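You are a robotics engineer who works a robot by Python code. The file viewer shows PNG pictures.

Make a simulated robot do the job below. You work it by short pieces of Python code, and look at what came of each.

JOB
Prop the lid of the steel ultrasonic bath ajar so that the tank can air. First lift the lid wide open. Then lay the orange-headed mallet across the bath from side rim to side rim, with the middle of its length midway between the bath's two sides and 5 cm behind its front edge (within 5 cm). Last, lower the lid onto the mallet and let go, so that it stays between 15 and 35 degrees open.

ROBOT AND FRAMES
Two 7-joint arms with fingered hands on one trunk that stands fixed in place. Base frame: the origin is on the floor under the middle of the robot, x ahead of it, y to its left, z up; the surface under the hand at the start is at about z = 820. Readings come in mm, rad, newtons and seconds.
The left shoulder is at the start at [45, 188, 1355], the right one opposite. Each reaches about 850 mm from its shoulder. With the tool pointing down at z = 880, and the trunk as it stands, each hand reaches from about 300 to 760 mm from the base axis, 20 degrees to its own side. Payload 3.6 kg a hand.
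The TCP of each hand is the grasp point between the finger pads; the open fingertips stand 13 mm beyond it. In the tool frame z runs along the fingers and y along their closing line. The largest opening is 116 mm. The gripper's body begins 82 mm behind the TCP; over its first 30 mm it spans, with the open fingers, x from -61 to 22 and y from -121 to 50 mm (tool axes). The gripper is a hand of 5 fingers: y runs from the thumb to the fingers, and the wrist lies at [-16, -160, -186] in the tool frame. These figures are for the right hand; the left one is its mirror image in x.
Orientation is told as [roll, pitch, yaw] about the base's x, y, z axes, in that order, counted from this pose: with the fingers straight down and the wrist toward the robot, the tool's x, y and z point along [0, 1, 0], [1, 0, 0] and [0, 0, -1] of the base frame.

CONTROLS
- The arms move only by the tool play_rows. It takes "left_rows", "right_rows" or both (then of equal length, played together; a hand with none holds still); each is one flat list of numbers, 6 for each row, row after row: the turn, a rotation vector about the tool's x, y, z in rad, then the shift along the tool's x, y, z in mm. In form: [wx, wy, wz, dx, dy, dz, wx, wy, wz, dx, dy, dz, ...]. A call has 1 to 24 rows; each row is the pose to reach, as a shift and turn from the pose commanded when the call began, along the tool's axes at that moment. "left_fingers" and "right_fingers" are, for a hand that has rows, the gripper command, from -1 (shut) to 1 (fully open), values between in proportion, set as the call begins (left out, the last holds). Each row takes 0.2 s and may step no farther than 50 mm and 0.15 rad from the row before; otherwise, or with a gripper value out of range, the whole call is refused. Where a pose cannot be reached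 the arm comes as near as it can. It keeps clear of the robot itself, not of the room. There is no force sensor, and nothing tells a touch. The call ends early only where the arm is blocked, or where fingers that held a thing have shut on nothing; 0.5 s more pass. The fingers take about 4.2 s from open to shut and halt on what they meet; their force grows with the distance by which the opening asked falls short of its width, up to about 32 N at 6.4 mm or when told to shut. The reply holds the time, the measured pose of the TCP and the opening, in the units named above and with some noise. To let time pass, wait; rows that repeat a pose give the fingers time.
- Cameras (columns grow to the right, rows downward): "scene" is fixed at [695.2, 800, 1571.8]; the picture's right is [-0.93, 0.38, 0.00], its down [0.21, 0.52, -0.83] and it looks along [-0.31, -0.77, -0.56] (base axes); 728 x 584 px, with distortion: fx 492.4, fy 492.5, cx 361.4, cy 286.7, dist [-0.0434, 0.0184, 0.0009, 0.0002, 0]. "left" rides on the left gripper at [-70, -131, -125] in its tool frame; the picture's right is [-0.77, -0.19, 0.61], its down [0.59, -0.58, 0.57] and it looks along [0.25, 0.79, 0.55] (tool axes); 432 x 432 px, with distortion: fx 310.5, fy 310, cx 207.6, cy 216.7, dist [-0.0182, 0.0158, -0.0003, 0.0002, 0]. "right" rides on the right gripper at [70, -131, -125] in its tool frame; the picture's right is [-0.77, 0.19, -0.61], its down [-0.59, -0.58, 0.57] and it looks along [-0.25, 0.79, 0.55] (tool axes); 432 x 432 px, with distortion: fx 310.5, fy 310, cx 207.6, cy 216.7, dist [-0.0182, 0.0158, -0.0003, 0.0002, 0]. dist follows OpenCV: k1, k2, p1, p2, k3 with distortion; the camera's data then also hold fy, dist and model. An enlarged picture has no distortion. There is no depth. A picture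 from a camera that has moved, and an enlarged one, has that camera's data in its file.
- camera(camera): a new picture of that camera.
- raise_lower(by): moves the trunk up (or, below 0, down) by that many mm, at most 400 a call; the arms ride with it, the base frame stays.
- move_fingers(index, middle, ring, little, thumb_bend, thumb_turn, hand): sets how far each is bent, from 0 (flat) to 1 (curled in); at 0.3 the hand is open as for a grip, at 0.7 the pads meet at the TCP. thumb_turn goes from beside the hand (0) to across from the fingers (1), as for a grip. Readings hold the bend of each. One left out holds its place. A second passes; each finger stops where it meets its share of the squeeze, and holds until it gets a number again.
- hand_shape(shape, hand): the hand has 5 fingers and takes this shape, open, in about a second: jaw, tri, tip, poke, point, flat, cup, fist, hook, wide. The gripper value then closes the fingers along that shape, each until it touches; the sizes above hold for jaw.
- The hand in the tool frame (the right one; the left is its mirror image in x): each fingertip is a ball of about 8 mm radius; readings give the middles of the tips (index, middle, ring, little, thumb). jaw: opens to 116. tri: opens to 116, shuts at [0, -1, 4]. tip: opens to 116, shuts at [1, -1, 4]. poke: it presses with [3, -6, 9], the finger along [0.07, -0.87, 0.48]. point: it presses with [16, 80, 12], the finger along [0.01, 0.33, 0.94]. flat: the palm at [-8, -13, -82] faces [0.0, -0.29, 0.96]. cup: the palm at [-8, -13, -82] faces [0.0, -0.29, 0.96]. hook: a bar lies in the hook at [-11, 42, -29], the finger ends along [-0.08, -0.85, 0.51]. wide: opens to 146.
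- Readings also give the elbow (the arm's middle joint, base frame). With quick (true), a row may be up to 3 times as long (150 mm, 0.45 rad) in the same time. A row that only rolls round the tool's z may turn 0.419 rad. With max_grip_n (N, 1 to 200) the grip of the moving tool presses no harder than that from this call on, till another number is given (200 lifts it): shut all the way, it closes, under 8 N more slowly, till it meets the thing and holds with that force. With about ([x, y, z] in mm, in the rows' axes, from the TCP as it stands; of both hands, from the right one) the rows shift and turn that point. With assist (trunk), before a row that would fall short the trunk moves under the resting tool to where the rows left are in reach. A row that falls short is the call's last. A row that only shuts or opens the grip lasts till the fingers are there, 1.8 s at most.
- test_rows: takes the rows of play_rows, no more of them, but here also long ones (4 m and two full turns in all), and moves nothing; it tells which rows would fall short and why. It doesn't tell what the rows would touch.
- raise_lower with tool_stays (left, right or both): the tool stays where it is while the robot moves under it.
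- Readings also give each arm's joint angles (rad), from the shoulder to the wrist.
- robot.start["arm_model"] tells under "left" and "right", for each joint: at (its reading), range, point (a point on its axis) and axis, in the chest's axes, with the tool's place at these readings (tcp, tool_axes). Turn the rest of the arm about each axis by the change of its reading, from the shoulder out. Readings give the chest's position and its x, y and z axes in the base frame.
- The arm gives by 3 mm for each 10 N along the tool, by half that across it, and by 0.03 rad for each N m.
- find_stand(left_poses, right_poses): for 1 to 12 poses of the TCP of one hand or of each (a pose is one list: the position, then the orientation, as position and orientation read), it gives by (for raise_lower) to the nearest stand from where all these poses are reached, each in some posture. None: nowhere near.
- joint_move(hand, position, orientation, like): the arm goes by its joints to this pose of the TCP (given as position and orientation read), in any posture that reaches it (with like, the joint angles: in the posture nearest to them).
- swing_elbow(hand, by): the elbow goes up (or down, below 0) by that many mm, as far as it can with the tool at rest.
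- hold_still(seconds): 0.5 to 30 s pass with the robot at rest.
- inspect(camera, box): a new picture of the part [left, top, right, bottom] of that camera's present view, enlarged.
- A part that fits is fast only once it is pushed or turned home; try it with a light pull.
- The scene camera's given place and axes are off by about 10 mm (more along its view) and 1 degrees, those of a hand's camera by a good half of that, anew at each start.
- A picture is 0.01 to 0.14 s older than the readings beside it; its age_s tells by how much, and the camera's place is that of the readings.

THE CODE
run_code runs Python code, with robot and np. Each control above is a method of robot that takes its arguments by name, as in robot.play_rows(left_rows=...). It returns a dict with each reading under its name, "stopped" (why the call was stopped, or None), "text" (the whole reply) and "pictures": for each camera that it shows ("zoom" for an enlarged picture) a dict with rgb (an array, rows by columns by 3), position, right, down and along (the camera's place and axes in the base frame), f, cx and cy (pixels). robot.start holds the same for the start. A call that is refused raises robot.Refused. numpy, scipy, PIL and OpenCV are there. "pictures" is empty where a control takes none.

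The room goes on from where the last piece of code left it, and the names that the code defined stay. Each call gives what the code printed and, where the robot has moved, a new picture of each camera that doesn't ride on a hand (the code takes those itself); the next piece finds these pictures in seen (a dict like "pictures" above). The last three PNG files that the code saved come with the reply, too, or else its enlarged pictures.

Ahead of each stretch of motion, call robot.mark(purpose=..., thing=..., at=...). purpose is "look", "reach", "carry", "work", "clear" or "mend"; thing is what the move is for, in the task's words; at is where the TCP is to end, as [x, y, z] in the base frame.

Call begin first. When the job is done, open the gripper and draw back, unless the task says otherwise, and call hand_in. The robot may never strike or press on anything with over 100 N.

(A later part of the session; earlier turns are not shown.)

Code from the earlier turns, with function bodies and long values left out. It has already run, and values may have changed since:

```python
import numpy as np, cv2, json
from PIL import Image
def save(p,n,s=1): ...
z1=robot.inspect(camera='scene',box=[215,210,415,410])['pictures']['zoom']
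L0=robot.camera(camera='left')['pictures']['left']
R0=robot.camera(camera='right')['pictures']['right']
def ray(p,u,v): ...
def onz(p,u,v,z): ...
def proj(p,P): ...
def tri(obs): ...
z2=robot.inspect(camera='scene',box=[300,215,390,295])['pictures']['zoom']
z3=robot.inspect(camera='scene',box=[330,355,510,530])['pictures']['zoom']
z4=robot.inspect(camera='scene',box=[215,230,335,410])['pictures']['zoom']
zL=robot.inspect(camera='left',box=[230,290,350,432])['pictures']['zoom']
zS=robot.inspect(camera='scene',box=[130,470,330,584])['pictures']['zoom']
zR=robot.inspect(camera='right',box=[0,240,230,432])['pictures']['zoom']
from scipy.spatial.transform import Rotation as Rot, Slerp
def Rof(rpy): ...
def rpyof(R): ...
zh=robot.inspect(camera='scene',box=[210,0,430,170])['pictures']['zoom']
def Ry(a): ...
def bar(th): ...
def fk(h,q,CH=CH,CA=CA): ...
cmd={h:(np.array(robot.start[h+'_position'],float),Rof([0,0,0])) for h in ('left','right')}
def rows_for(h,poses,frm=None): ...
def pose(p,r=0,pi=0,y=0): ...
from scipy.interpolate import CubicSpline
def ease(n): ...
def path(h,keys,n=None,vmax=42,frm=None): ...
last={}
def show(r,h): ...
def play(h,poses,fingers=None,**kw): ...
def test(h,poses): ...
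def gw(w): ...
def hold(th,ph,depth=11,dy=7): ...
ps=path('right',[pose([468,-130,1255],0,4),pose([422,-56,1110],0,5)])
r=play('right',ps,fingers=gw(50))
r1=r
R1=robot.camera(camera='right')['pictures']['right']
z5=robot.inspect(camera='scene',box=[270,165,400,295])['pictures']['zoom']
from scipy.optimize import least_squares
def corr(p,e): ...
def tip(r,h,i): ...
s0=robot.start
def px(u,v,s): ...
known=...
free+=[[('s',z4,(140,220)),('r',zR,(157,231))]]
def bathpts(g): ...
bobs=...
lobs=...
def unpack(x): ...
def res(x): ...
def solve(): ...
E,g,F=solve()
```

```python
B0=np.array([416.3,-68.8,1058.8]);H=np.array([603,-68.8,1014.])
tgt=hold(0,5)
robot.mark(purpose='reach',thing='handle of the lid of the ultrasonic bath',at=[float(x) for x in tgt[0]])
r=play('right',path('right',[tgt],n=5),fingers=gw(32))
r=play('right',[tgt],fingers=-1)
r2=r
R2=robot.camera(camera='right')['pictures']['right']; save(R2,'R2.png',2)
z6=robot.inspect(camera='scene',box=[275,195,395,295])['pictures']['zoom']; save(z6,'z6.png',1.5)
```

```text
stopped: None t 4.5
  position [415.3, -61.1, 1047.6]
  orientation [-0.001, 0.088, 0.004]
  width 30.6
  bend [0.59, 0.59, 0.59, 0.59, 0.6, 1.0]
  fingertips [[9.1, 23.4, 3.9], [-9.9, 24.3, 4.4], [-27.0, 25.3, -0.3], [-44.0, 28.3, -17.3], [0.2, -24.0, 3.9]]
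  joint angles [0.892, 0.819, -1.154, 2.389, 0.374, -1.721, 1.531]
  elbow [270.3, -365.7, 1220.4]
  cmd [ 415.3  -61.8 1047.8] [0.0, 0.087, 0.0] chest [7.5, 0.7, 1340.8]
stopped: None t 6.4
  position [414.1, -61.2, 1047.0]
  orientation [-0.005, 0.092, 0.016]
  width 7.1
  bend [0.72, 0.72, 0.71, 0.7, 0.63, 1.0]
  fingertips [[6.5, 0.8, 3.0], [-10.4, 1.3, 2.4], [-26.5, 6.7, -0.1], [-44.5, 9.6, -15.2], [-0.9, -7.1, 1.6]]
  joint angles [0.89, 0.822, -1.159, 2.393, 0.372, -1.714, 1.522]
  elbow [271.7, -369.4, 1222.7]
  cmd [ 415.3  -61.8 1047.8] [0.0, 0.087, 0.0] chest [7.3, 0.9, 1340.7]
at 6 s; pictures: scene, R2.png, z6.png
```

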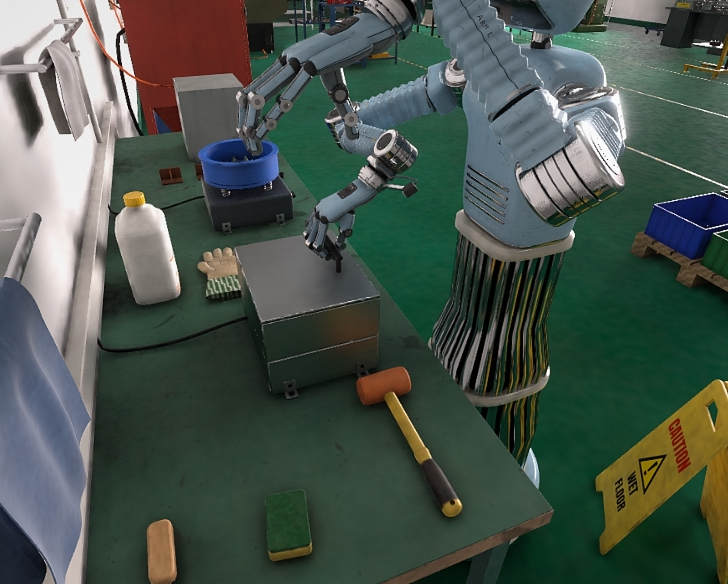

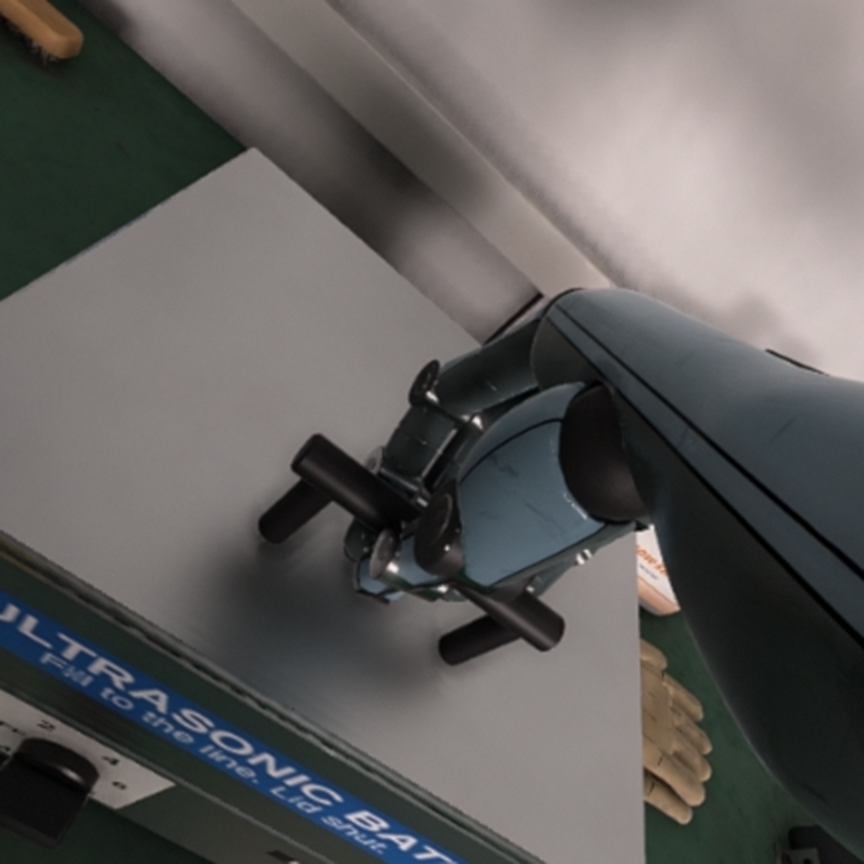

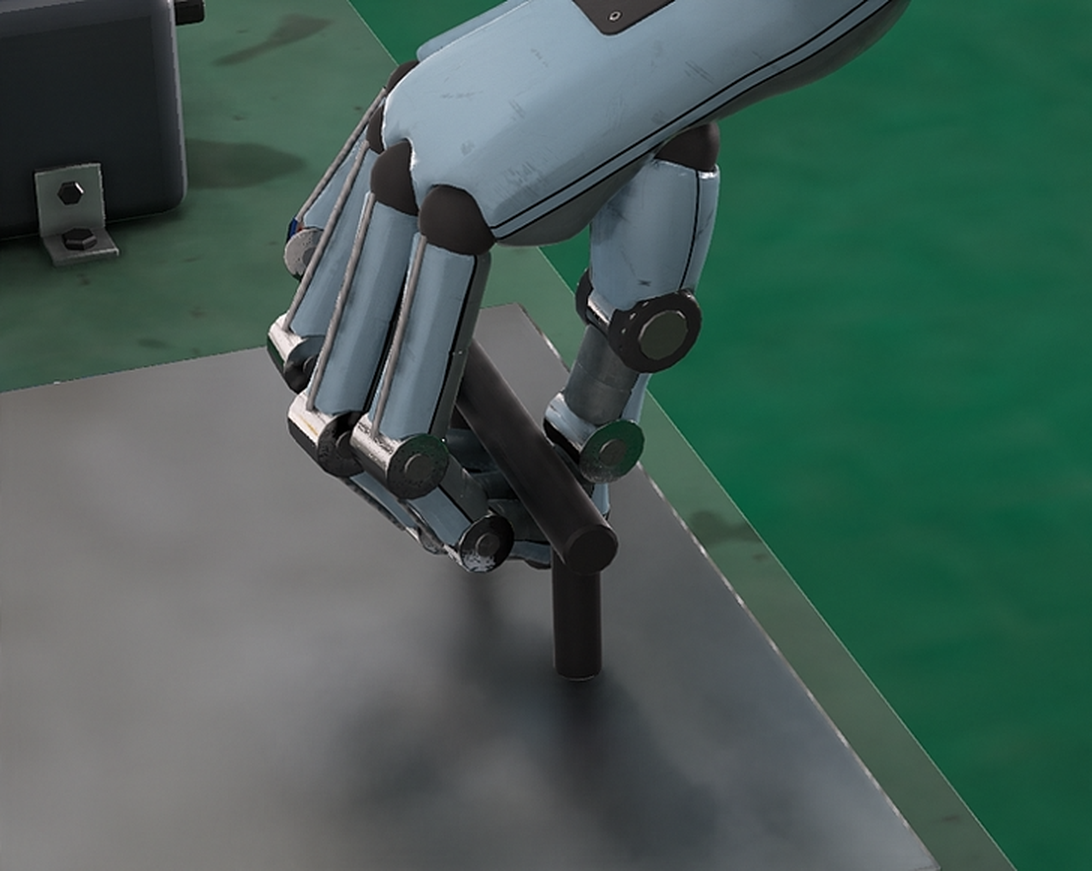

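```python
def phi(t): return 5+(30-5)*np.sin(np.pi/2*min(t,95)/95)
def arc(t0,t1,n): return [hold(t,phi(t)) for t in t0+(t1-t0)*ease(n)]
test('right',arc(0,95,20))
robot.mark(purpose='work',thing='lid of the ultrasonic bath (lift it wide open)',at=[float(x) for x in hold(93,phi(93))[0]])
r=play('right',arc(0,65,14))
r3=r
R3=robot.camera(camera='right')['pictures']['right']
z7=robot.inspect(camera='scene',box=[195,120,435,360])['pictures']['zoom']
def lidpts(th):
    bp=bathpts(g); return {k:H+Ry(th)@(v-H) for k,v in bp.items() if not k.endswith('b')}
def overlay(p,c,th,name,s=1.5,extra=[]):
    im=np.array(Image.fromarray(np.asarray(p['rgb']).astype('uint8')).resize((int(p['rgb'].shape[1]*s),int(p['rgb'].shape[0]*s)),Image.LANCZOS))
    q=corr(p,E[c])
    for X in list(lidpts(th).values())+list(extra):
        if (X-q['position'])@q['along']<20: continue
        u,v=(proj(q,X)[0]+.5)*s-.5
        if abs(u)<5000 and abs(v)<5000: cv2.circle(im,(int(round(u)),int(round(v))),4,(255,0,255),1)
    Image.fromarray(im).save(name)
overlay(z7,'s',65,'z7.png'); overlay(R3,'r',65,'R3.png',2)
```

```text
every row is in reach
right fingertips at the last pose, as now bent (base frame): [[658.0, -55.0, 1184.0], [659.0, -72.0, 1183.0], [665.0, -89.0, 1183.0], [675.0, -106.0, 1196.0], [651.0, -62.0, 1189.0]]
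stopped: None t 9.6
  position [558.7, -61.4, 1194.0]
  orientation [0.005, 0.466, 0.012]
  width 0.0
  bend [0.73, 0.72, 0.73, 0.7, 0.7, 1.0]
  fingertips [[7.9, -0.9, 2.7], [-10.2, 0.5, 3.2], [-28.3, -1.7, -0.6], [-44.2, 11.1, -16.2], [-0.8, -7.4, 1.8]]
  joint angles [1.344, 0.696, -0.829, 1.531, 1.127, -1.723, 0.951]
  elbow [338.0, -296.7, 1332.4]
  cmd [ 559.7  -61.8 1192.3] [0.0, 0.471, 0.0] chest [5.3, -0.8, 1342.2]
at 10 s; pictures: scene, z7.png, R3.png
```

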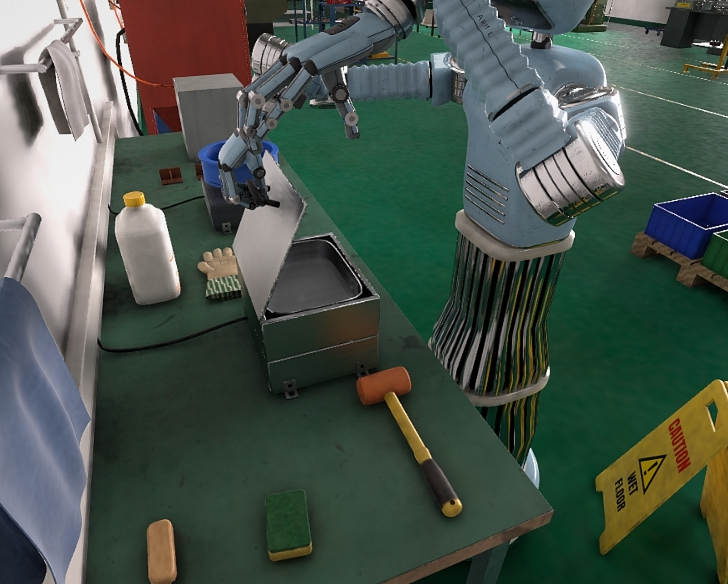

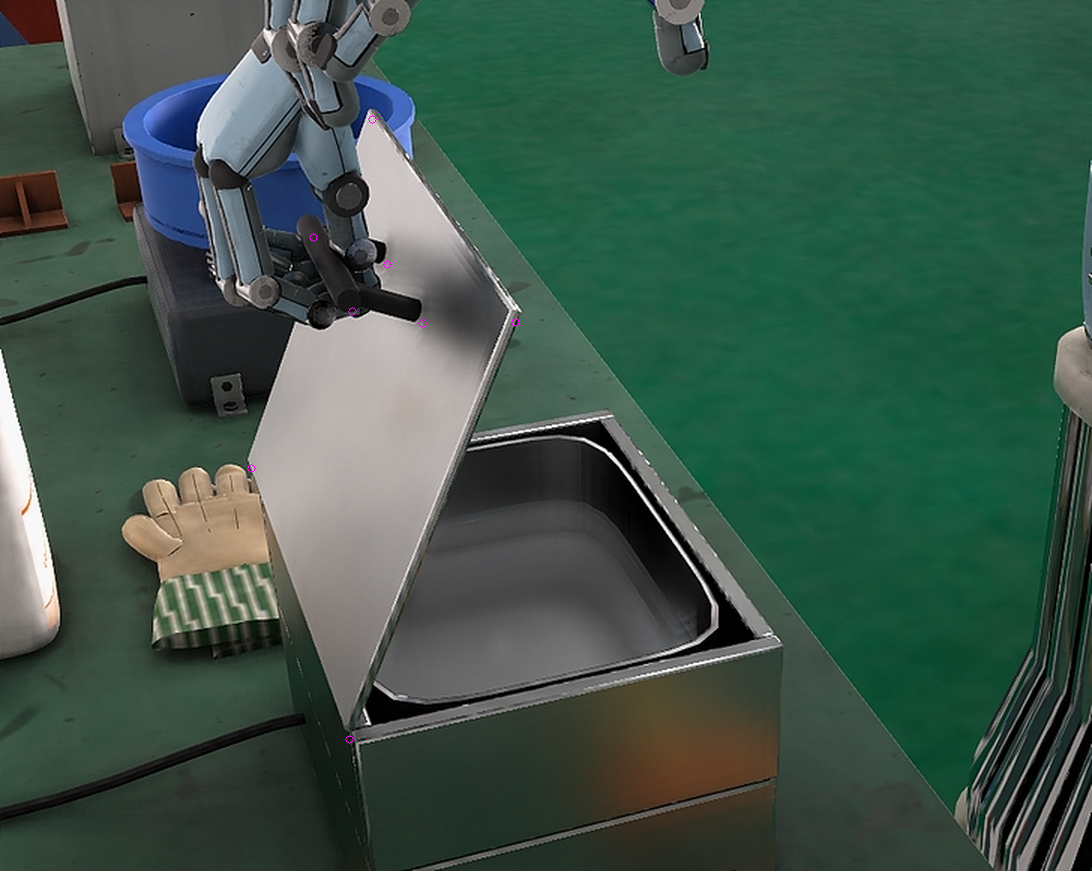

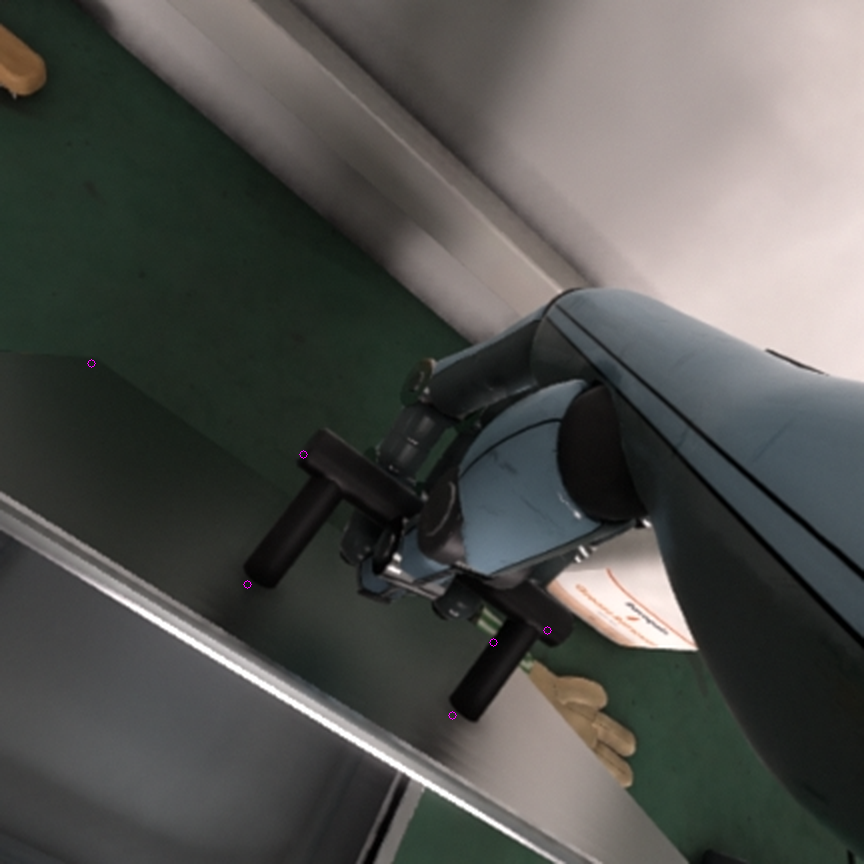

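```python
o65=[('s',z7,px(*uv,1.5),n) for n,uv in dict(BL=(349,299),PL=(417,310),FL=(512,307),FR=(369,110),RL=(345,729),RR=(248,460),BR=(309,226)).items()]
o65+=[('r',R3,px(*uv,2),n) for n,uv in dict(BL=(317,448),PL=(260,574),BR=(562,629),PR=(465,709),RL=(97,358)).items()]
bp=bathpts(g)
def rs(x,obs):
    Hh=np.array([x[0],0,x[1]]); out=[]
    for c,p,uv,n in obs:
        o,d=ray(corr(p,E[c]),*uv); out+=list(np.cross(Hh+Ry(x[2])@(bp[n]-Hh)-o,d))
    return np.array(out)
s=least_squares(rs,[603,1014,65],args=(o65,)); print(s.x,np.abs(s.fun).max(),s.fun.std())
Hn=np.array([s.x[0],-68.8,s.x[1]]); Bn=Hn+Ry(s.x[2])@(B0-Hn)
print('bar in tool',Rof(r3['right_orientation']).T@(Bn-r3['right_position']))
z8=robot.inspect(camera='scene',box=[255,225,390,330])['pictures']['zoom']; save(z8,'z8.png',1.5)
```

```text
[ 609. 1016.   65.] 1.6962847011191364 0.6388068792319117
bar in tool [ -7.4  -0.  -16.5]
at 10 s; pictures: z8.png
```

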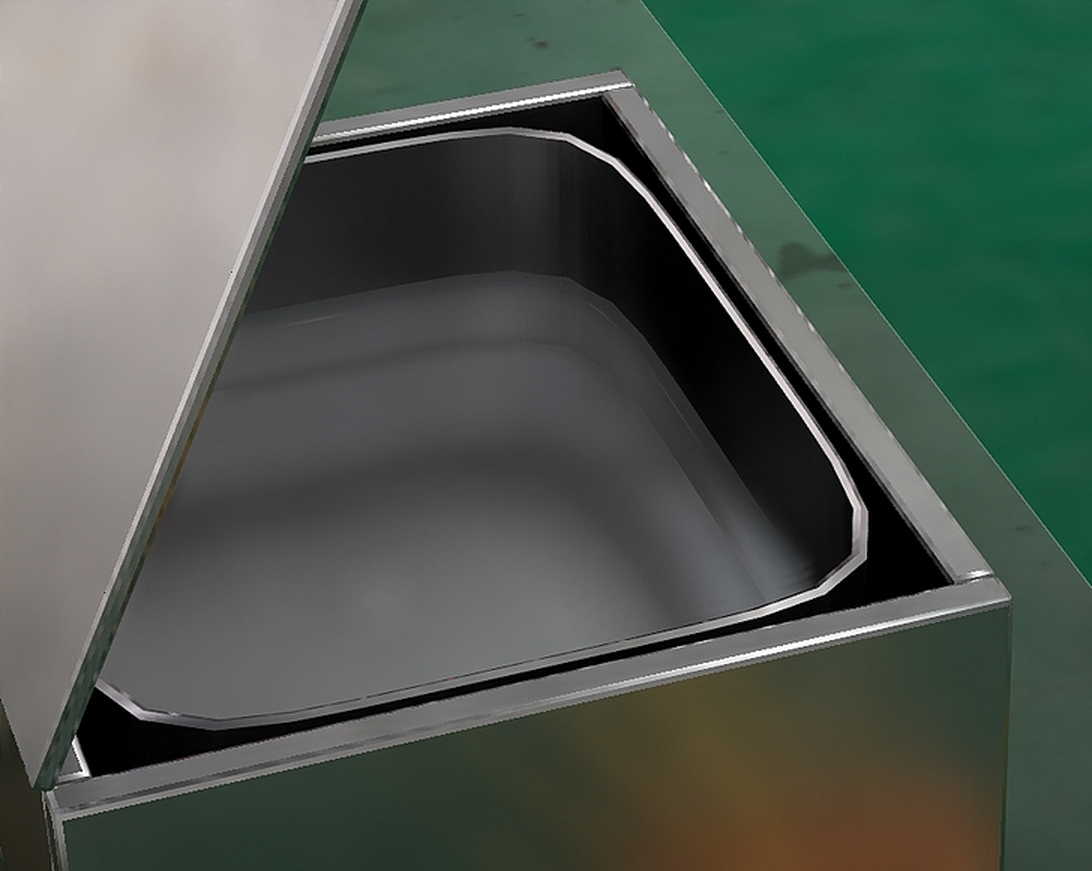

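```python
H=Hn.copy()
def arc(t0,t1,n,depth=14): return [hold(t,phi(t),depth) for t in t0+(t1-t0)*ease(n)]
test('right',arc(65,95,10))
r=play('right',arc(65,80,4))
err=np.linalg.norm(np.array(r['right_position'])-cmd['right'][0]); th=80
if r['stopped'] is None and err<4 and r['right_bend'][4]>0.65 and r['right_width']<4:
    r=play('right',arc(80,92,4)); th=92
r4=r
R4=robot.camera(camera='right')['pictures']['right']
z9=robot.inspect(camera='scene',box=[155,120,395,360])['pictures']['zoom']
overlay(z9,'s',th,'z9.png'); overlay(R4,'r',th,'R4.png',2)
```

```text
every row is in reach
right fingertips at the last pose, as now bent (base frame): [[659.0, -54.0, 1190.0], [660.0, -72.0, 1190.0], [661.0, -90.0, 1194.0], [679.0, -106.0, 1201.0], [655.0, -63.0, 1194.0]]
stopped: None t 11.0
  position [610.6, -62.0, 1200.6]
  orientation [0.015, 0.513, 0.016]
  width 0.0
  bend [0.72, 0.72, 0.73, 0.69, 0.7, 1.0]
  fingertips [[8.3, -0.7, 3.2], [-10.6, 0.8, 2.1], [-28.3, -1.7, -0.6], [-42.9, 14.3, -15.8], [-1.0, -6.1, 2.4]]
  joint angles [1.44, 0.585, -0.845, 1.157, 1.131, -1.662, 0.742]
  elbow [352.1, -259.2, 1354.0]
  cmd [ 610.8  -61.8 1201. ] [0.0, 0.51, 0.0] chest [6.2, 0.2, 1341.5]
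stopped: None t 12.2
  position [649.7, -61.4, 1192.6]
  orientation [0.011, 0.527, 0.007]
  width 0.0
  bend [0.72, 0.72, 0.73, 0.68, 0.7, 1.0]
  fingertips [[8.3, -0.7, 3.2], [-10.6, 0.8, 2.1], [-28.0, -1.6, -1.4], [-42.9, 14.3, -15.8], [-1.0, -6.1, 2.4]]
  joint angles [1.522, 0.464, -0.864, 0.808, 1.112, -1.58, 0.571]
  elbow [360.0, -211.1, 1361.9]
  cmd [ 651.5  -61.8 1195. ] [0.0, 0.523, 0.0] chest [6.2, 0.5, 1341.5]
at 12 s; pictures: scene, z9.png, R4.png
```

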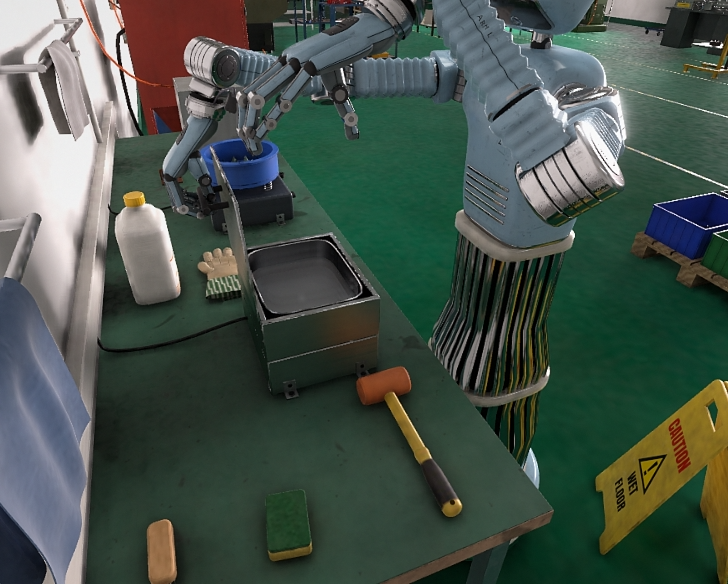

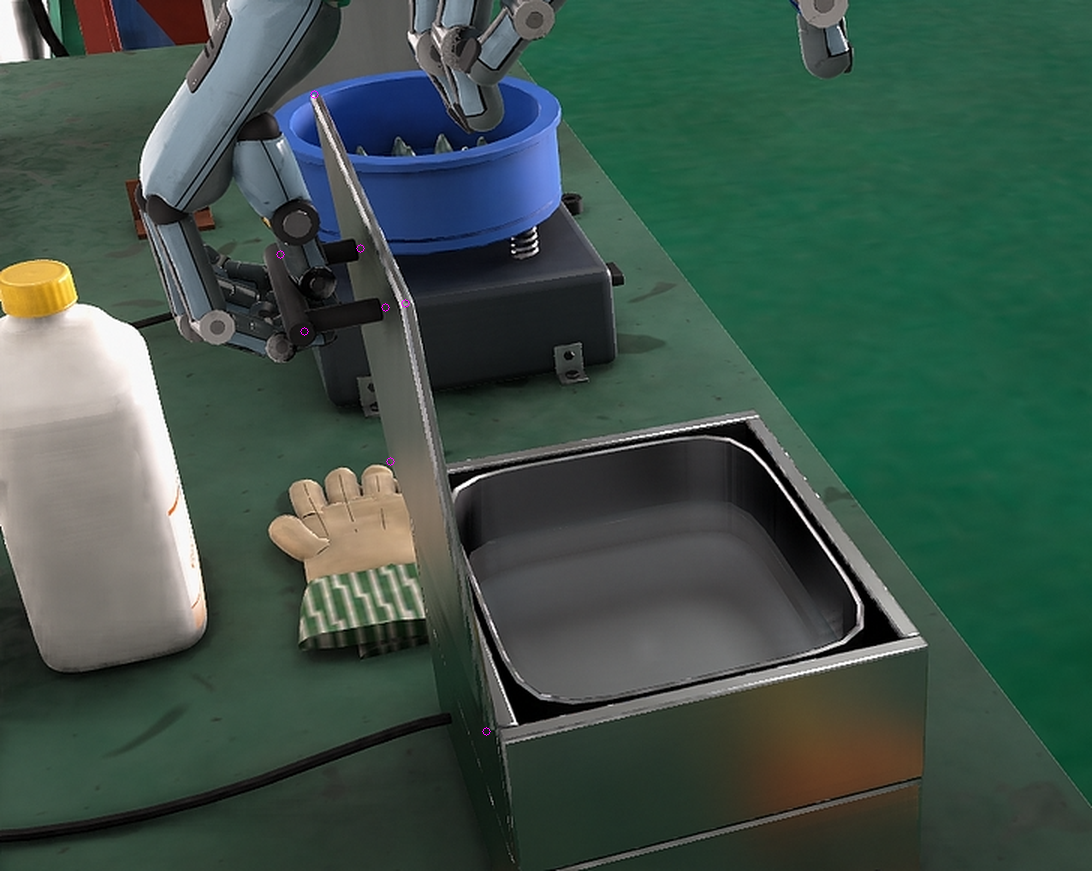

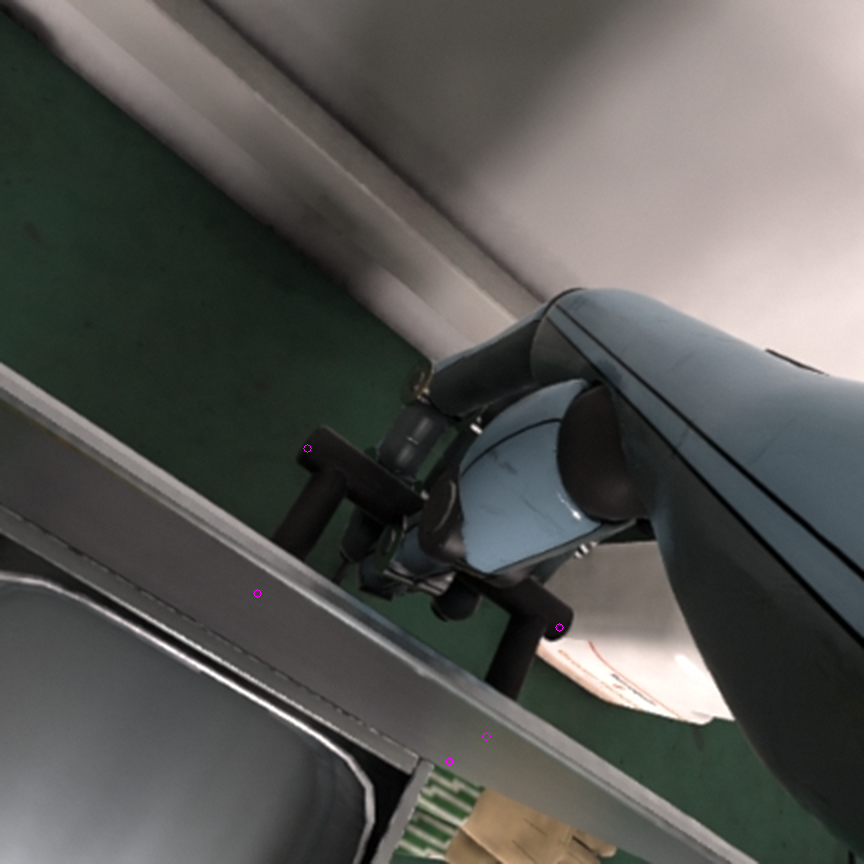

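```python
zm1=robot.inspect(camera='scene',box=[335,355,445,443])['pictures']['zoom']; save(zm1,'zm1.png',1.5)
zm2=robot.inspect(camera='scene',box=[385,435,495,523])['pictures']['zoom']; save(zm2,'zm2.png',1.5)
S=lambda p:corr(p,E['s'])
for z in (1011,1013):
    print(z,[onz(S(z8),*px(u,v,1.5),z) for u,v in [(620,70),(1011,600),(58,817),(606,95),(953,583),(88,776),(500,128),(500,135),(500,680),(500,671)]])
for z in (838,845,851):
    print(z,'head',onz(S(z3),170,122,z),onz(S(z3),316,78,z),onz(S(z3),243,100,z),'neck',onz(S(z3),263,135,z),'collar',onz(S(z3),372,332,z),'end',onz(S(z3),473,520,z))
```

```text
1011 [array([ 367.6, -217.9, 1011. ]), array([ 367.5,   80.4, 1011. ]), array([ 604.1,   80.1, 1011. ]), array([ 376.7, -204.2, 1011. ]), array([ 378. ,   68.5, 1011. ]), array([ 594.4,   67.6, 1011. ]), array([ 412.5, -195.9, 1011. ]), array([ 413.8, -191.8, 1011. ]), array([ 494.6,   66.5, 1011. ]), array([ 493.5,   63. , 1011. ])]
1013 [array([ 368.7, -214.3, 1013. ]), array([ 368.7,   82.9, 1013. ]), array([ 604.4,   82.7, 1013. ]), array([ 377.8, -200.6, 1013. ]), array([ 379.1,   71.1, 1013. ]), array([ 594.8,   70.2, 1013. ]), array([ 413.5, -192.4, 1013. ]), array([ 414.8, -188.3, 1013. ]), array([ 495.3,   69.1, 1013. ]), array([ 494.2,   65.6, 1013. ])]
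838 head [433.6 149.7 838. ] [332.2 148.3 838. ] [383.7 149.  838. ] neck [384.2 180.7 838. ] collar [388.5 333.2 838. ] end [393.1 447.7 838. ]
845 head [436.1 156.  845. ] [335.7 154.6 845. ] [386.7 155.3 845. ] neck [387.2 186.6 845. ] collar [391.4 337.6 845. ] end [396.  451.1 845. ]
851 head [438.3 161.3 851. ] [338.7 159.9 851. ] [389.3 160.6 851. ] neck [389.8 191.7 851. ] collar [394.  341.5 851. ] end [398.5 454.  851. ]
at 12 s; pictures: zm1.png, zm2.png
```

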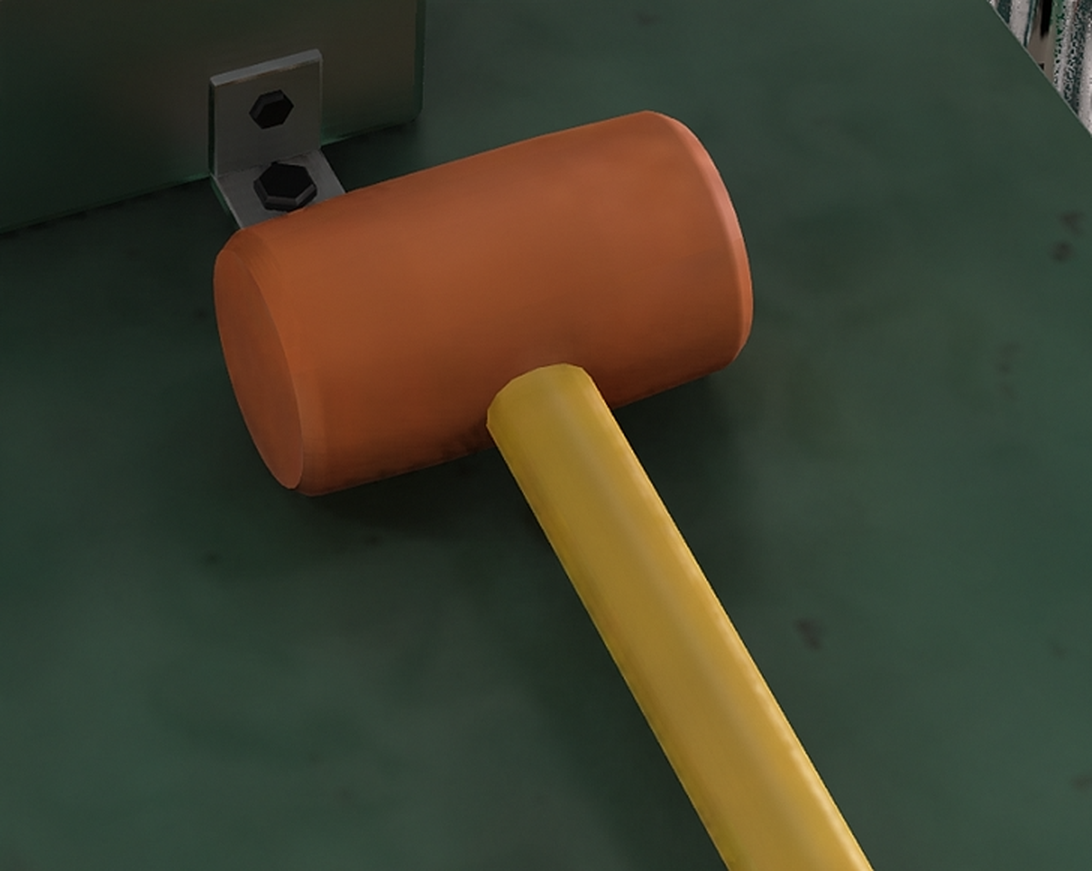

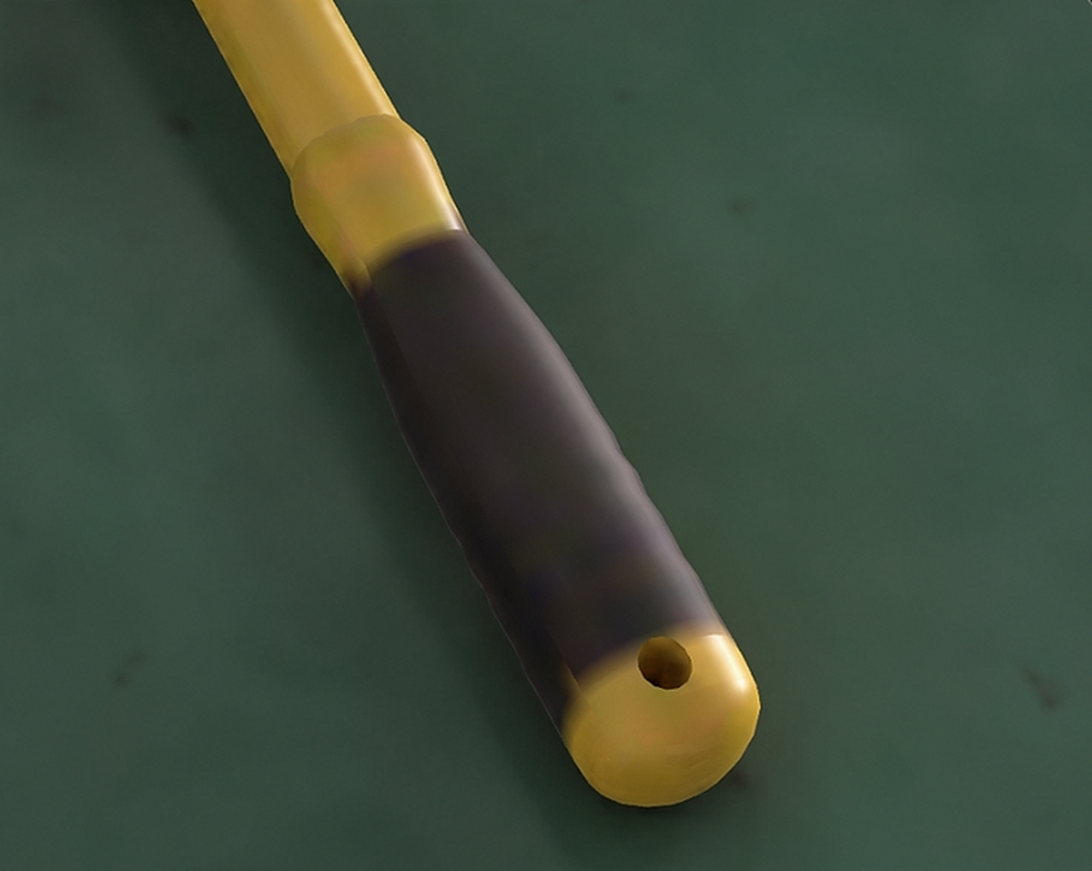

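```python
reach=path('left',[pose([490,208,1120]),pose([445,215,990]),pose([398,219,900])])
test('left',reach)
carry=[pose([390,218,847]),pose([405,220,930]),pose([440,218,1010]),pose([465,180,1080]),pose([465,100,1092]),pose([455,20,1092]),pose([430,-100,1080]),pose([418,-145,1058]),pose([418,-145,1037])]
t=robot.test_rows(left_rows=rows_for('left',reach[2::3]+carry))['text']; print(t)
if t.startswith('every'):
    robot.mark(purpose='reach',thing='orange-headed mallet',at=[390,218,847])
    r=play('left',reach,fingers=gw(55)); r5=r
    L1=robot.camera(camera='left')['pictures']['left']; save(L1,'L1.png',2)
    z10=robot.inspect(camera='scene',box=[315,310,465,440])['pictures']['zoom']; save(z10,'z10.png',1.5)
    show(r,'right')
```

```text
every row is in reach
left fingertips at the last pose, as now bent (base frame): [[464.0, 210.0, 895.0], [464.0, 229.0, 895.0], [464.0, 247.0, 900.0], [464.0, 263.0, 920.0], [331.0, 219.0, 896.0]]
every row is in reach
left fingertips at the last pose, as now bent (base frame): [[484.0, -154.0, 1032.0], [484.0, -135.0, 1032.0], [484.0, -117.0, 1037.0], [484.0, -101.0, 1057.0], [351.0, -145.0, 1033.0]]
stopped: None t 16.2
  position [397.6, 218.8, 899.0]
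  orientation [0.0, -0.001, -0.002]
  width 55.7
  bend [0.51, 0.51, 0.51, 0.51, 0.5, 1.0]
  fingertips [[-8.7, 34.9, 4.7], [10.5, 34.7, 4.5], [26.8, 35.5, -0.4], [44.0, 38.8, -16.6], [-0.7, -36.3, 5.1]]
  joint angles [-0.009, 0.967, -0.691, 2.162, -0.089, -0.969, 1.164]
  elbow [39.7, 438.4, 1150.0]
  cmd [398. 219. 900.] [0.0, 0.0, 0.0] chest [6.9, 0.6, 1341.1]
stopped: None t 16.2
  position [650.0, -61.7, 1192.5]
  orientation [0.009, 0.524, 0.003]
  width 0.0
  bend [0.72, 0.72, 0.73, 0.68, 0.7, 1.0]
  fingertips [[8.3, -0.7, 3.2], [-10.6, 0.8, 2.1], [-28.2, -0.8, -0.4], [-43.7, 14.7, -15.7], [-0.8, -4.9, 2.3]]
  joint angles [1.522, 0.466, -0.864, 0.815, 1.108, -1.58, 0.576]
  elbow [357.6, -213.9, 1365.1]
  cmd [ 651.5  -61.8 1195. ] [0.0, 0.523, 0.0] chest [6.9, 0.6, 1341.1]
at 16 s; pictures: scene, L1.png, z10.png
```

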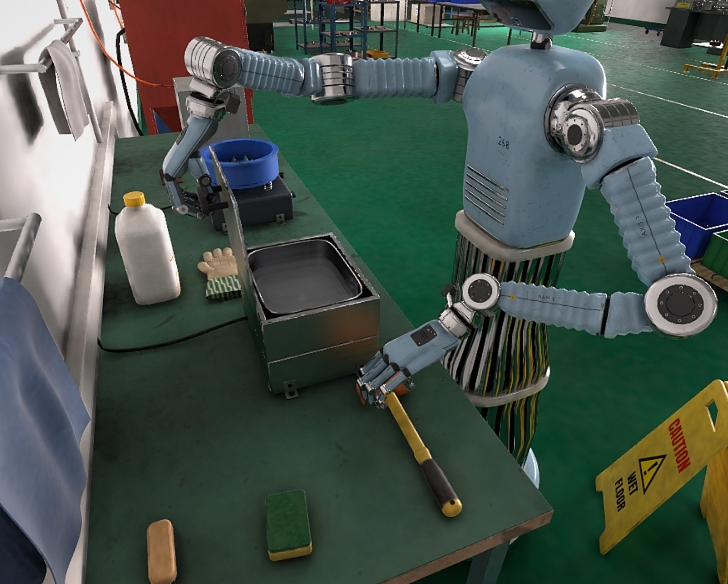

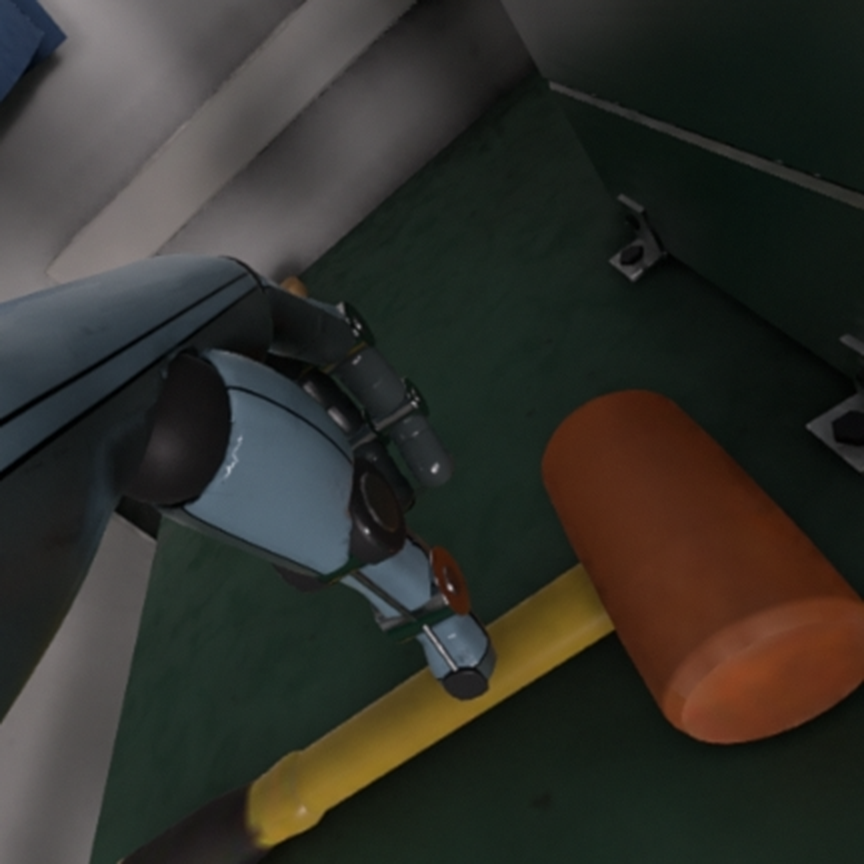

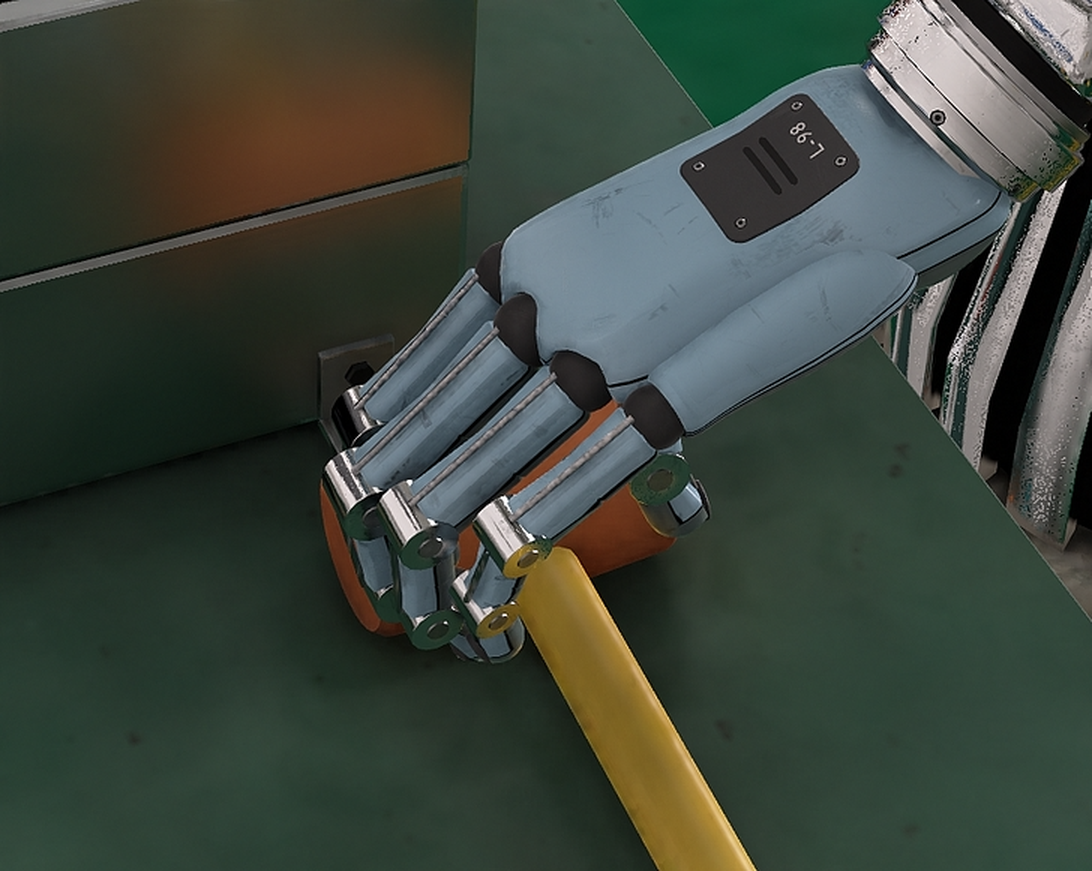

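```python
known+=[('l',L1,px(433,470,2),tip(r5,'left',0),1.5),('l',L1,px(463,668,2),tip(r5,'left',4),2),('s',z10,px(674,505,1.5),tip(r5,'left',4),1.5)]
free+=[[('s',z4,(403,545)),('l',L1,px(611,262,2))],[('s',z4,(441,535)),('l',L1,px(633,281,2))],[('s',zm1,px(212,76,1.5)),('l',L1,px(840,338,2))],[('s',z4,(341,428)),('l',L1,px(550,84,2))]]
E_old,g_old=E,g
E,g,F=solve()
def ld(c,p,uv,A,a):
    o,d=ray(corr(p,E[c]),*uv); n=np.cross(d,a); return abs((A-o)@n)/np.linalg.norm(n)
def mres(x,head,shaft,faces,fix=None):
    C=x[:3]; R=Rot.from_euler('xyz',x[3:6]).as_matrix(); rh,hl,ss,sl_=x[6:10] if fix is None else fix
    out=[ld(c,p,uv,C,R[:,0])-rh for c,p,uv in head]+[ld(c,p,uv,C,R[:,1])-(ss if c=='s' else sl_) for c,p,uv in shaft]
    for c,p,uv,sg in faces:
        o,d=ray(corr(p,E[c]),*uv); out+=list(np.cross(C+sg*hl*R[:,0]-o,d))
    return np.array(out)
head=[('s',zm1,px(*uv,1.5)) for uv in [(345,192),(500,146),(600,121),(400,474),(480,450),(620,408),(700,379)]]+[('l',L1,px(*uv,2)) for uv in [(560,520),(640,670),(720,450),(820,555)]]
shaft=[('s',zm1,px(*uv,1.5)) for uv in [(490,435),(727,868),(612,405),(872,868)]]+[('s',zm2,px(*uv,1.5)) for uv in [(195,0),(288,172),(335,0),(400,116)]]+[('l',L1,px(*uv,2)) for uv in [(580,566),(490,624),(420,670),(305,748),(613,632),(500,703),(328,810)]]
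faces=[('s',zm1,px(259,369,1.5),1),('l',L1,px(772,688,2),-1)]
m=least_squares(mres,[388,160,850,-.05,0,0,29,50,11,10],args=(head,shaft,faces),x_scale='jac')
print(m.x[:3],np.degrees(m.x[3:6]),m.x[6:],np.abs(m.fun).max())
MC=m.x[:3].copy(); MR=Rot.from_euler('xyz',m.x[3:6]).as_matrix(); Mdim=m.x[6:].copy()
print('grasp pt',MC+MR[:,1]*58)
for uv in [(665,662),(700,797),(665,725),(345,148)]:
    o,d=ray(S(zm2),*px(*uv,1.5)); t=np.linalg.lstsq(np.c_[MR[:,1],-d],o-MC,rcond=None)[0]; print(uv,t[0],MC+MR[:,1]*t[0],o+d*t[1])
```

```text
cost 16.407557400782036 178 1.8360137005389807
s [ -1.1  -0.1 -12. ] [0.1, -0.24, -0.64]
l [-4.7  0.7  4.6] [-0.17, -0.12, -0.23]
r [ 7.3 -1.9 -5.6] [-0.04, 0.61, 0.13]
[485.61, -68.54, 1018.081, -0.001, 237.306, 297.326, -69.534, 40.524, 40.125, 50.229, 820.33]
{'RR': array([ 604.1, -217.3, 1018.1]), 'FR': array([ 366.8, -217.1, 1018.1]), 'FL': array([ 367.1,   80.3, 1018.1]), 'RL': array([ 604.4,   80. , 1018.1]), 'PR': array([ 416. , -108.6, 1018.1]), 'PL': array([ 416.1,  -28.3, 1018.1]), 'BR': array([ 416. , -118.7, 1058.6]), 'BL': array([ 416.1,  -18.2, 1058.6]), 'RLb': array([602.4,  78. , 820.3]), 'FLb': array([369.1,  78.3, 820.3])}
[[ 668.5  318.5  850.5]
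 [ 605.3  330.2  852.1]
 [ 621.7  424.9  851.3]
 [ 686.   412.6  851.9]
 [ 688.6 -304.   835.9]
 [ 577.3  100.5  822.4]
 [ 552.2  100.3  821.4]
 [ 417.7   82.1  853.2]
 [ 603.    77.2  911.3]]
[388.2 159.7 848.8] [-2.4  1.7 -0.3] [28.5 49.1 11.7 11.4] 1.030911653864468
grasp pt [388.5 217.7 846.3]
(665, 662) 274.1680069549987 [389.4 433.6 837.1] [385.3 433.7 838.8]
(700, 797) 295.7083832996258 [389.5 455.2 836.2] [390.9 455.1 835.6]
(665, 725) 282.969413166007 [389.5 442.4 836.7] [390.1 442.4 836.4]
(345, 148) 164.50291302666832 [388.9 324.1 841.7] [389.1 324.1 841.7]
at 16 s; pictures: none, as the robot has not moved
```

```python
G=pose([388.8,218,845.5],-3,0,0)
r=play('left',path('left',[G],n=5),fingers=gw(42))
r=play('left',[G],fingers=gw(13)); r6=r
L2=robot.camera(camera='left')['pictures']['left']
z11=robot.inspect(camera='scene',box=[320,350,520,530])['pictures']['zoom']
def mpts(C,R):
    out=[]
    for a in np.arange(0,2*np.pi,np.pi/6):
        for sg in (-1,1): out.append(C+R@np.array([sg*46,27.5*np.cos(a),27.5*np.sin(a)]))
        out.append(C+R@np.array([16*np.cos(a),283,14*np.sin(a)]))
    for t in range(30,300,26): out.append(C+R[:,1]*t)
    return out
overlay(L2,'l',92,'L2.png',2,mpts(MC,MR)); overlay(z11,'s',92,'z11.png',1.5,mpts(MC,MR))
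```

```text
stopped: None t 17.6
  position [388.9, 218.2, 845.3]
  orientation [-0.051, 0.004, -0.004]
  width 43.3
  bend [0.56, 0.56, 0.56, 0.55, 0.55, 1.0]
  fingertips [[-8.5, 28.8, 5.5], [9.3, 29.4, 4.4], [27.0, 29.7, -0.2], [44.0, 32.4, -16.7], [0.2, -29.0, 4.3]]
  joint angles [-0.072, 0.89, -0.698, 2.0, -0.182, -0.785, 1.206]
  elbow [24.1, 423.1, 1129.1]
  cmd [388.8 218.  845.5] [-0.052, 0.0, 0.0] chest [7.0, 0.7, 1341.1]
stopped: None t 19.4
  position [388.6, 217.8, 845.4]
  orientation [-0.051, 0.001, -0.004]
  width 20.5
  bend [0.64, 0.64, 0.65, 0.66, 0.62, 1.0]
  fingertips [[-7.6, 16.3, 4.5], [9.8, 16.1, 3.8], [27.2, 17.4, -0.6], [43.4, 17.2, -17.0], [-0.5, -16.7, 4.6]]
  joint angles [-0.072, 0.888, -0.698, 2.002, -0.185, -0.787, 1.206]
  elbow [24.1, 423.1, 1129.1]
  cmd [388.8 218.  845.5] [-0.052, 0.0, 0.0] chest [7.2, 0.8, 1341.1]
at 19 s; pictures: scene, L2.png, z11.png
```

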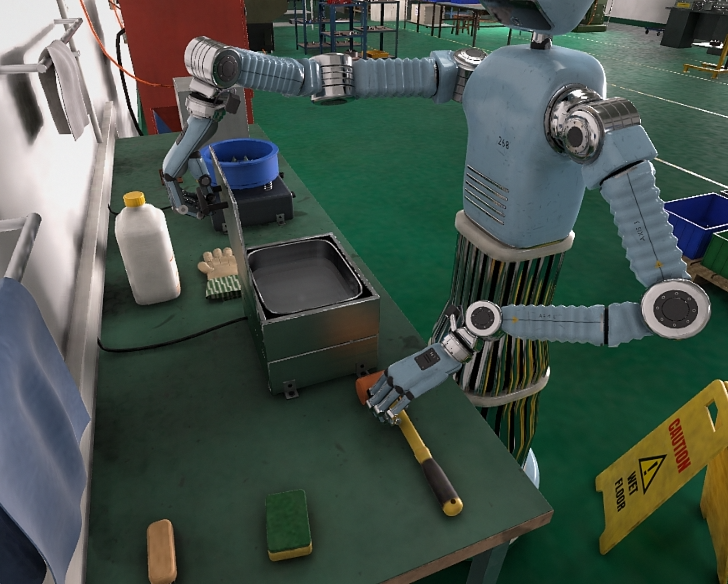

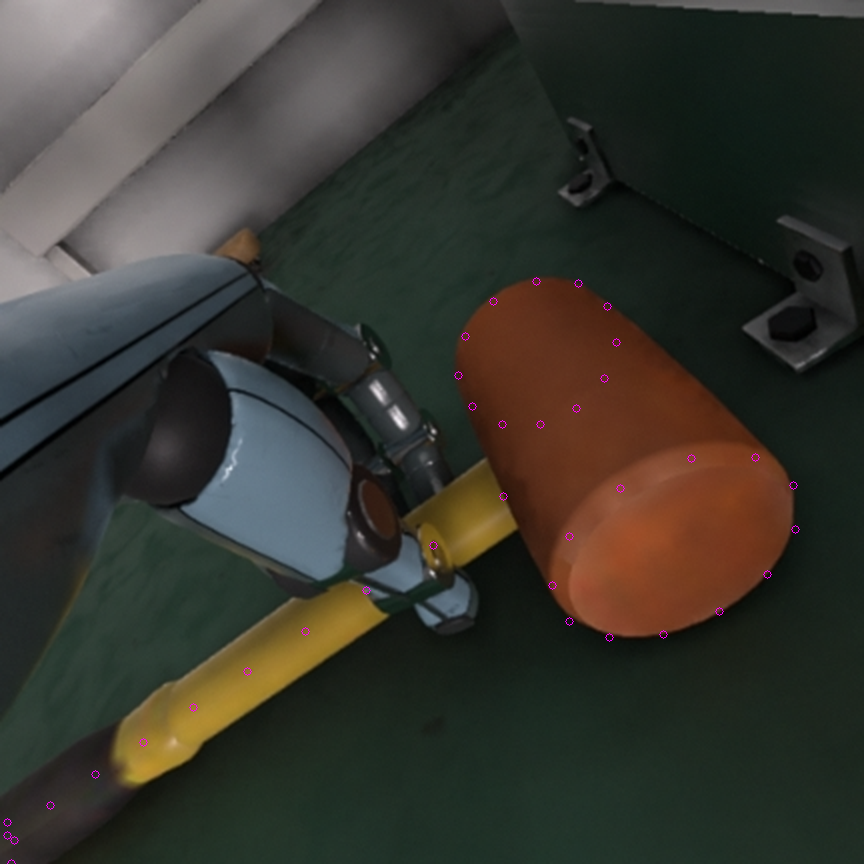

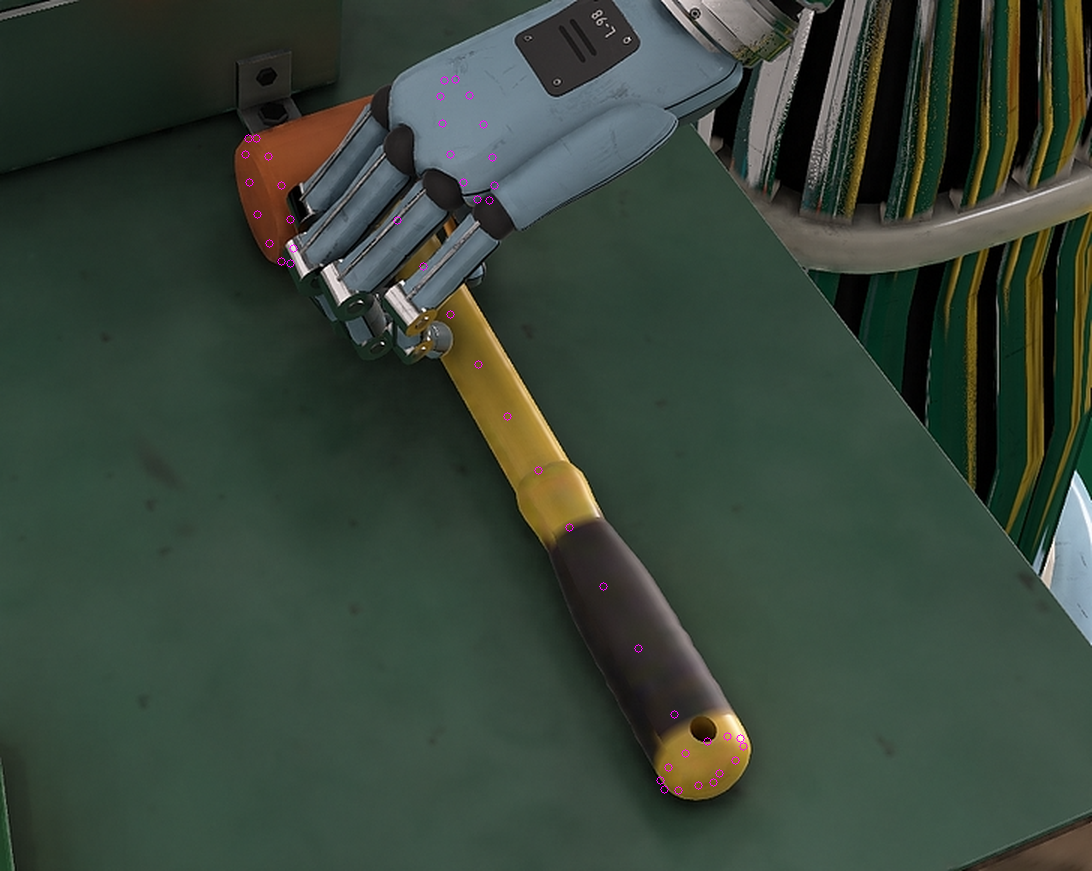

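```python
Pg=np.array(r6['left_position']);Rg=Rof(r6['left_orientation'])
Ct=Rg.T@(MC-Pg); Rt=Rg.T@MR
def inhand(r):
    P=np.array(r['left_position']);R=Rof(r['left_orientation']); return P+R@Ct,R@Rt
robot.mark(purpose='carry',thing='orange-headed mallet',at=[417,-146,1036])
r=play('left',path('left',[pose([398,219,915],-3)],n=4)); r7=r
L3=robot.camera(camera='left')['pictures']['left']
z12=robot.inspect(camera='scene',box=[320,330,520,510])['pictures']['zoom']
overlay(L3,'l',92,'L3.png',2,mpts(*inhand(r))); overlay(z12,'s',92,'z12.png',1.5,mpts(*inhand(r)))
```

```text
stopped: None t 21.4
  position [398.4, 218.2, 914.3]
  orientation [-0.049, 0.004, -0.003]
  width 15.0
  bend [0.64, 0.64, 0.64, 0.68, 0.65, 1.0]
  fingertips [[-8.3, 16.9, 4.5], [9.2, 15.8, 4.1], [27.8, 17.2, -0.9], [43.7, 15.3, -17.1], [0.6, -16.5, 3.4]]
  joint angles [-0.014, 1.011, -0.658, 2.201, -0.023, -0.946, 1.18]
  elbow [41.8, 447.7, 1159.4]
  cmd [398. 219. 915.] [-0.052, 0.0, 0.0] chest [6.8, -0.3, 1341.4]
at 21 s; pictures: scene, L3.png, z12.png
```

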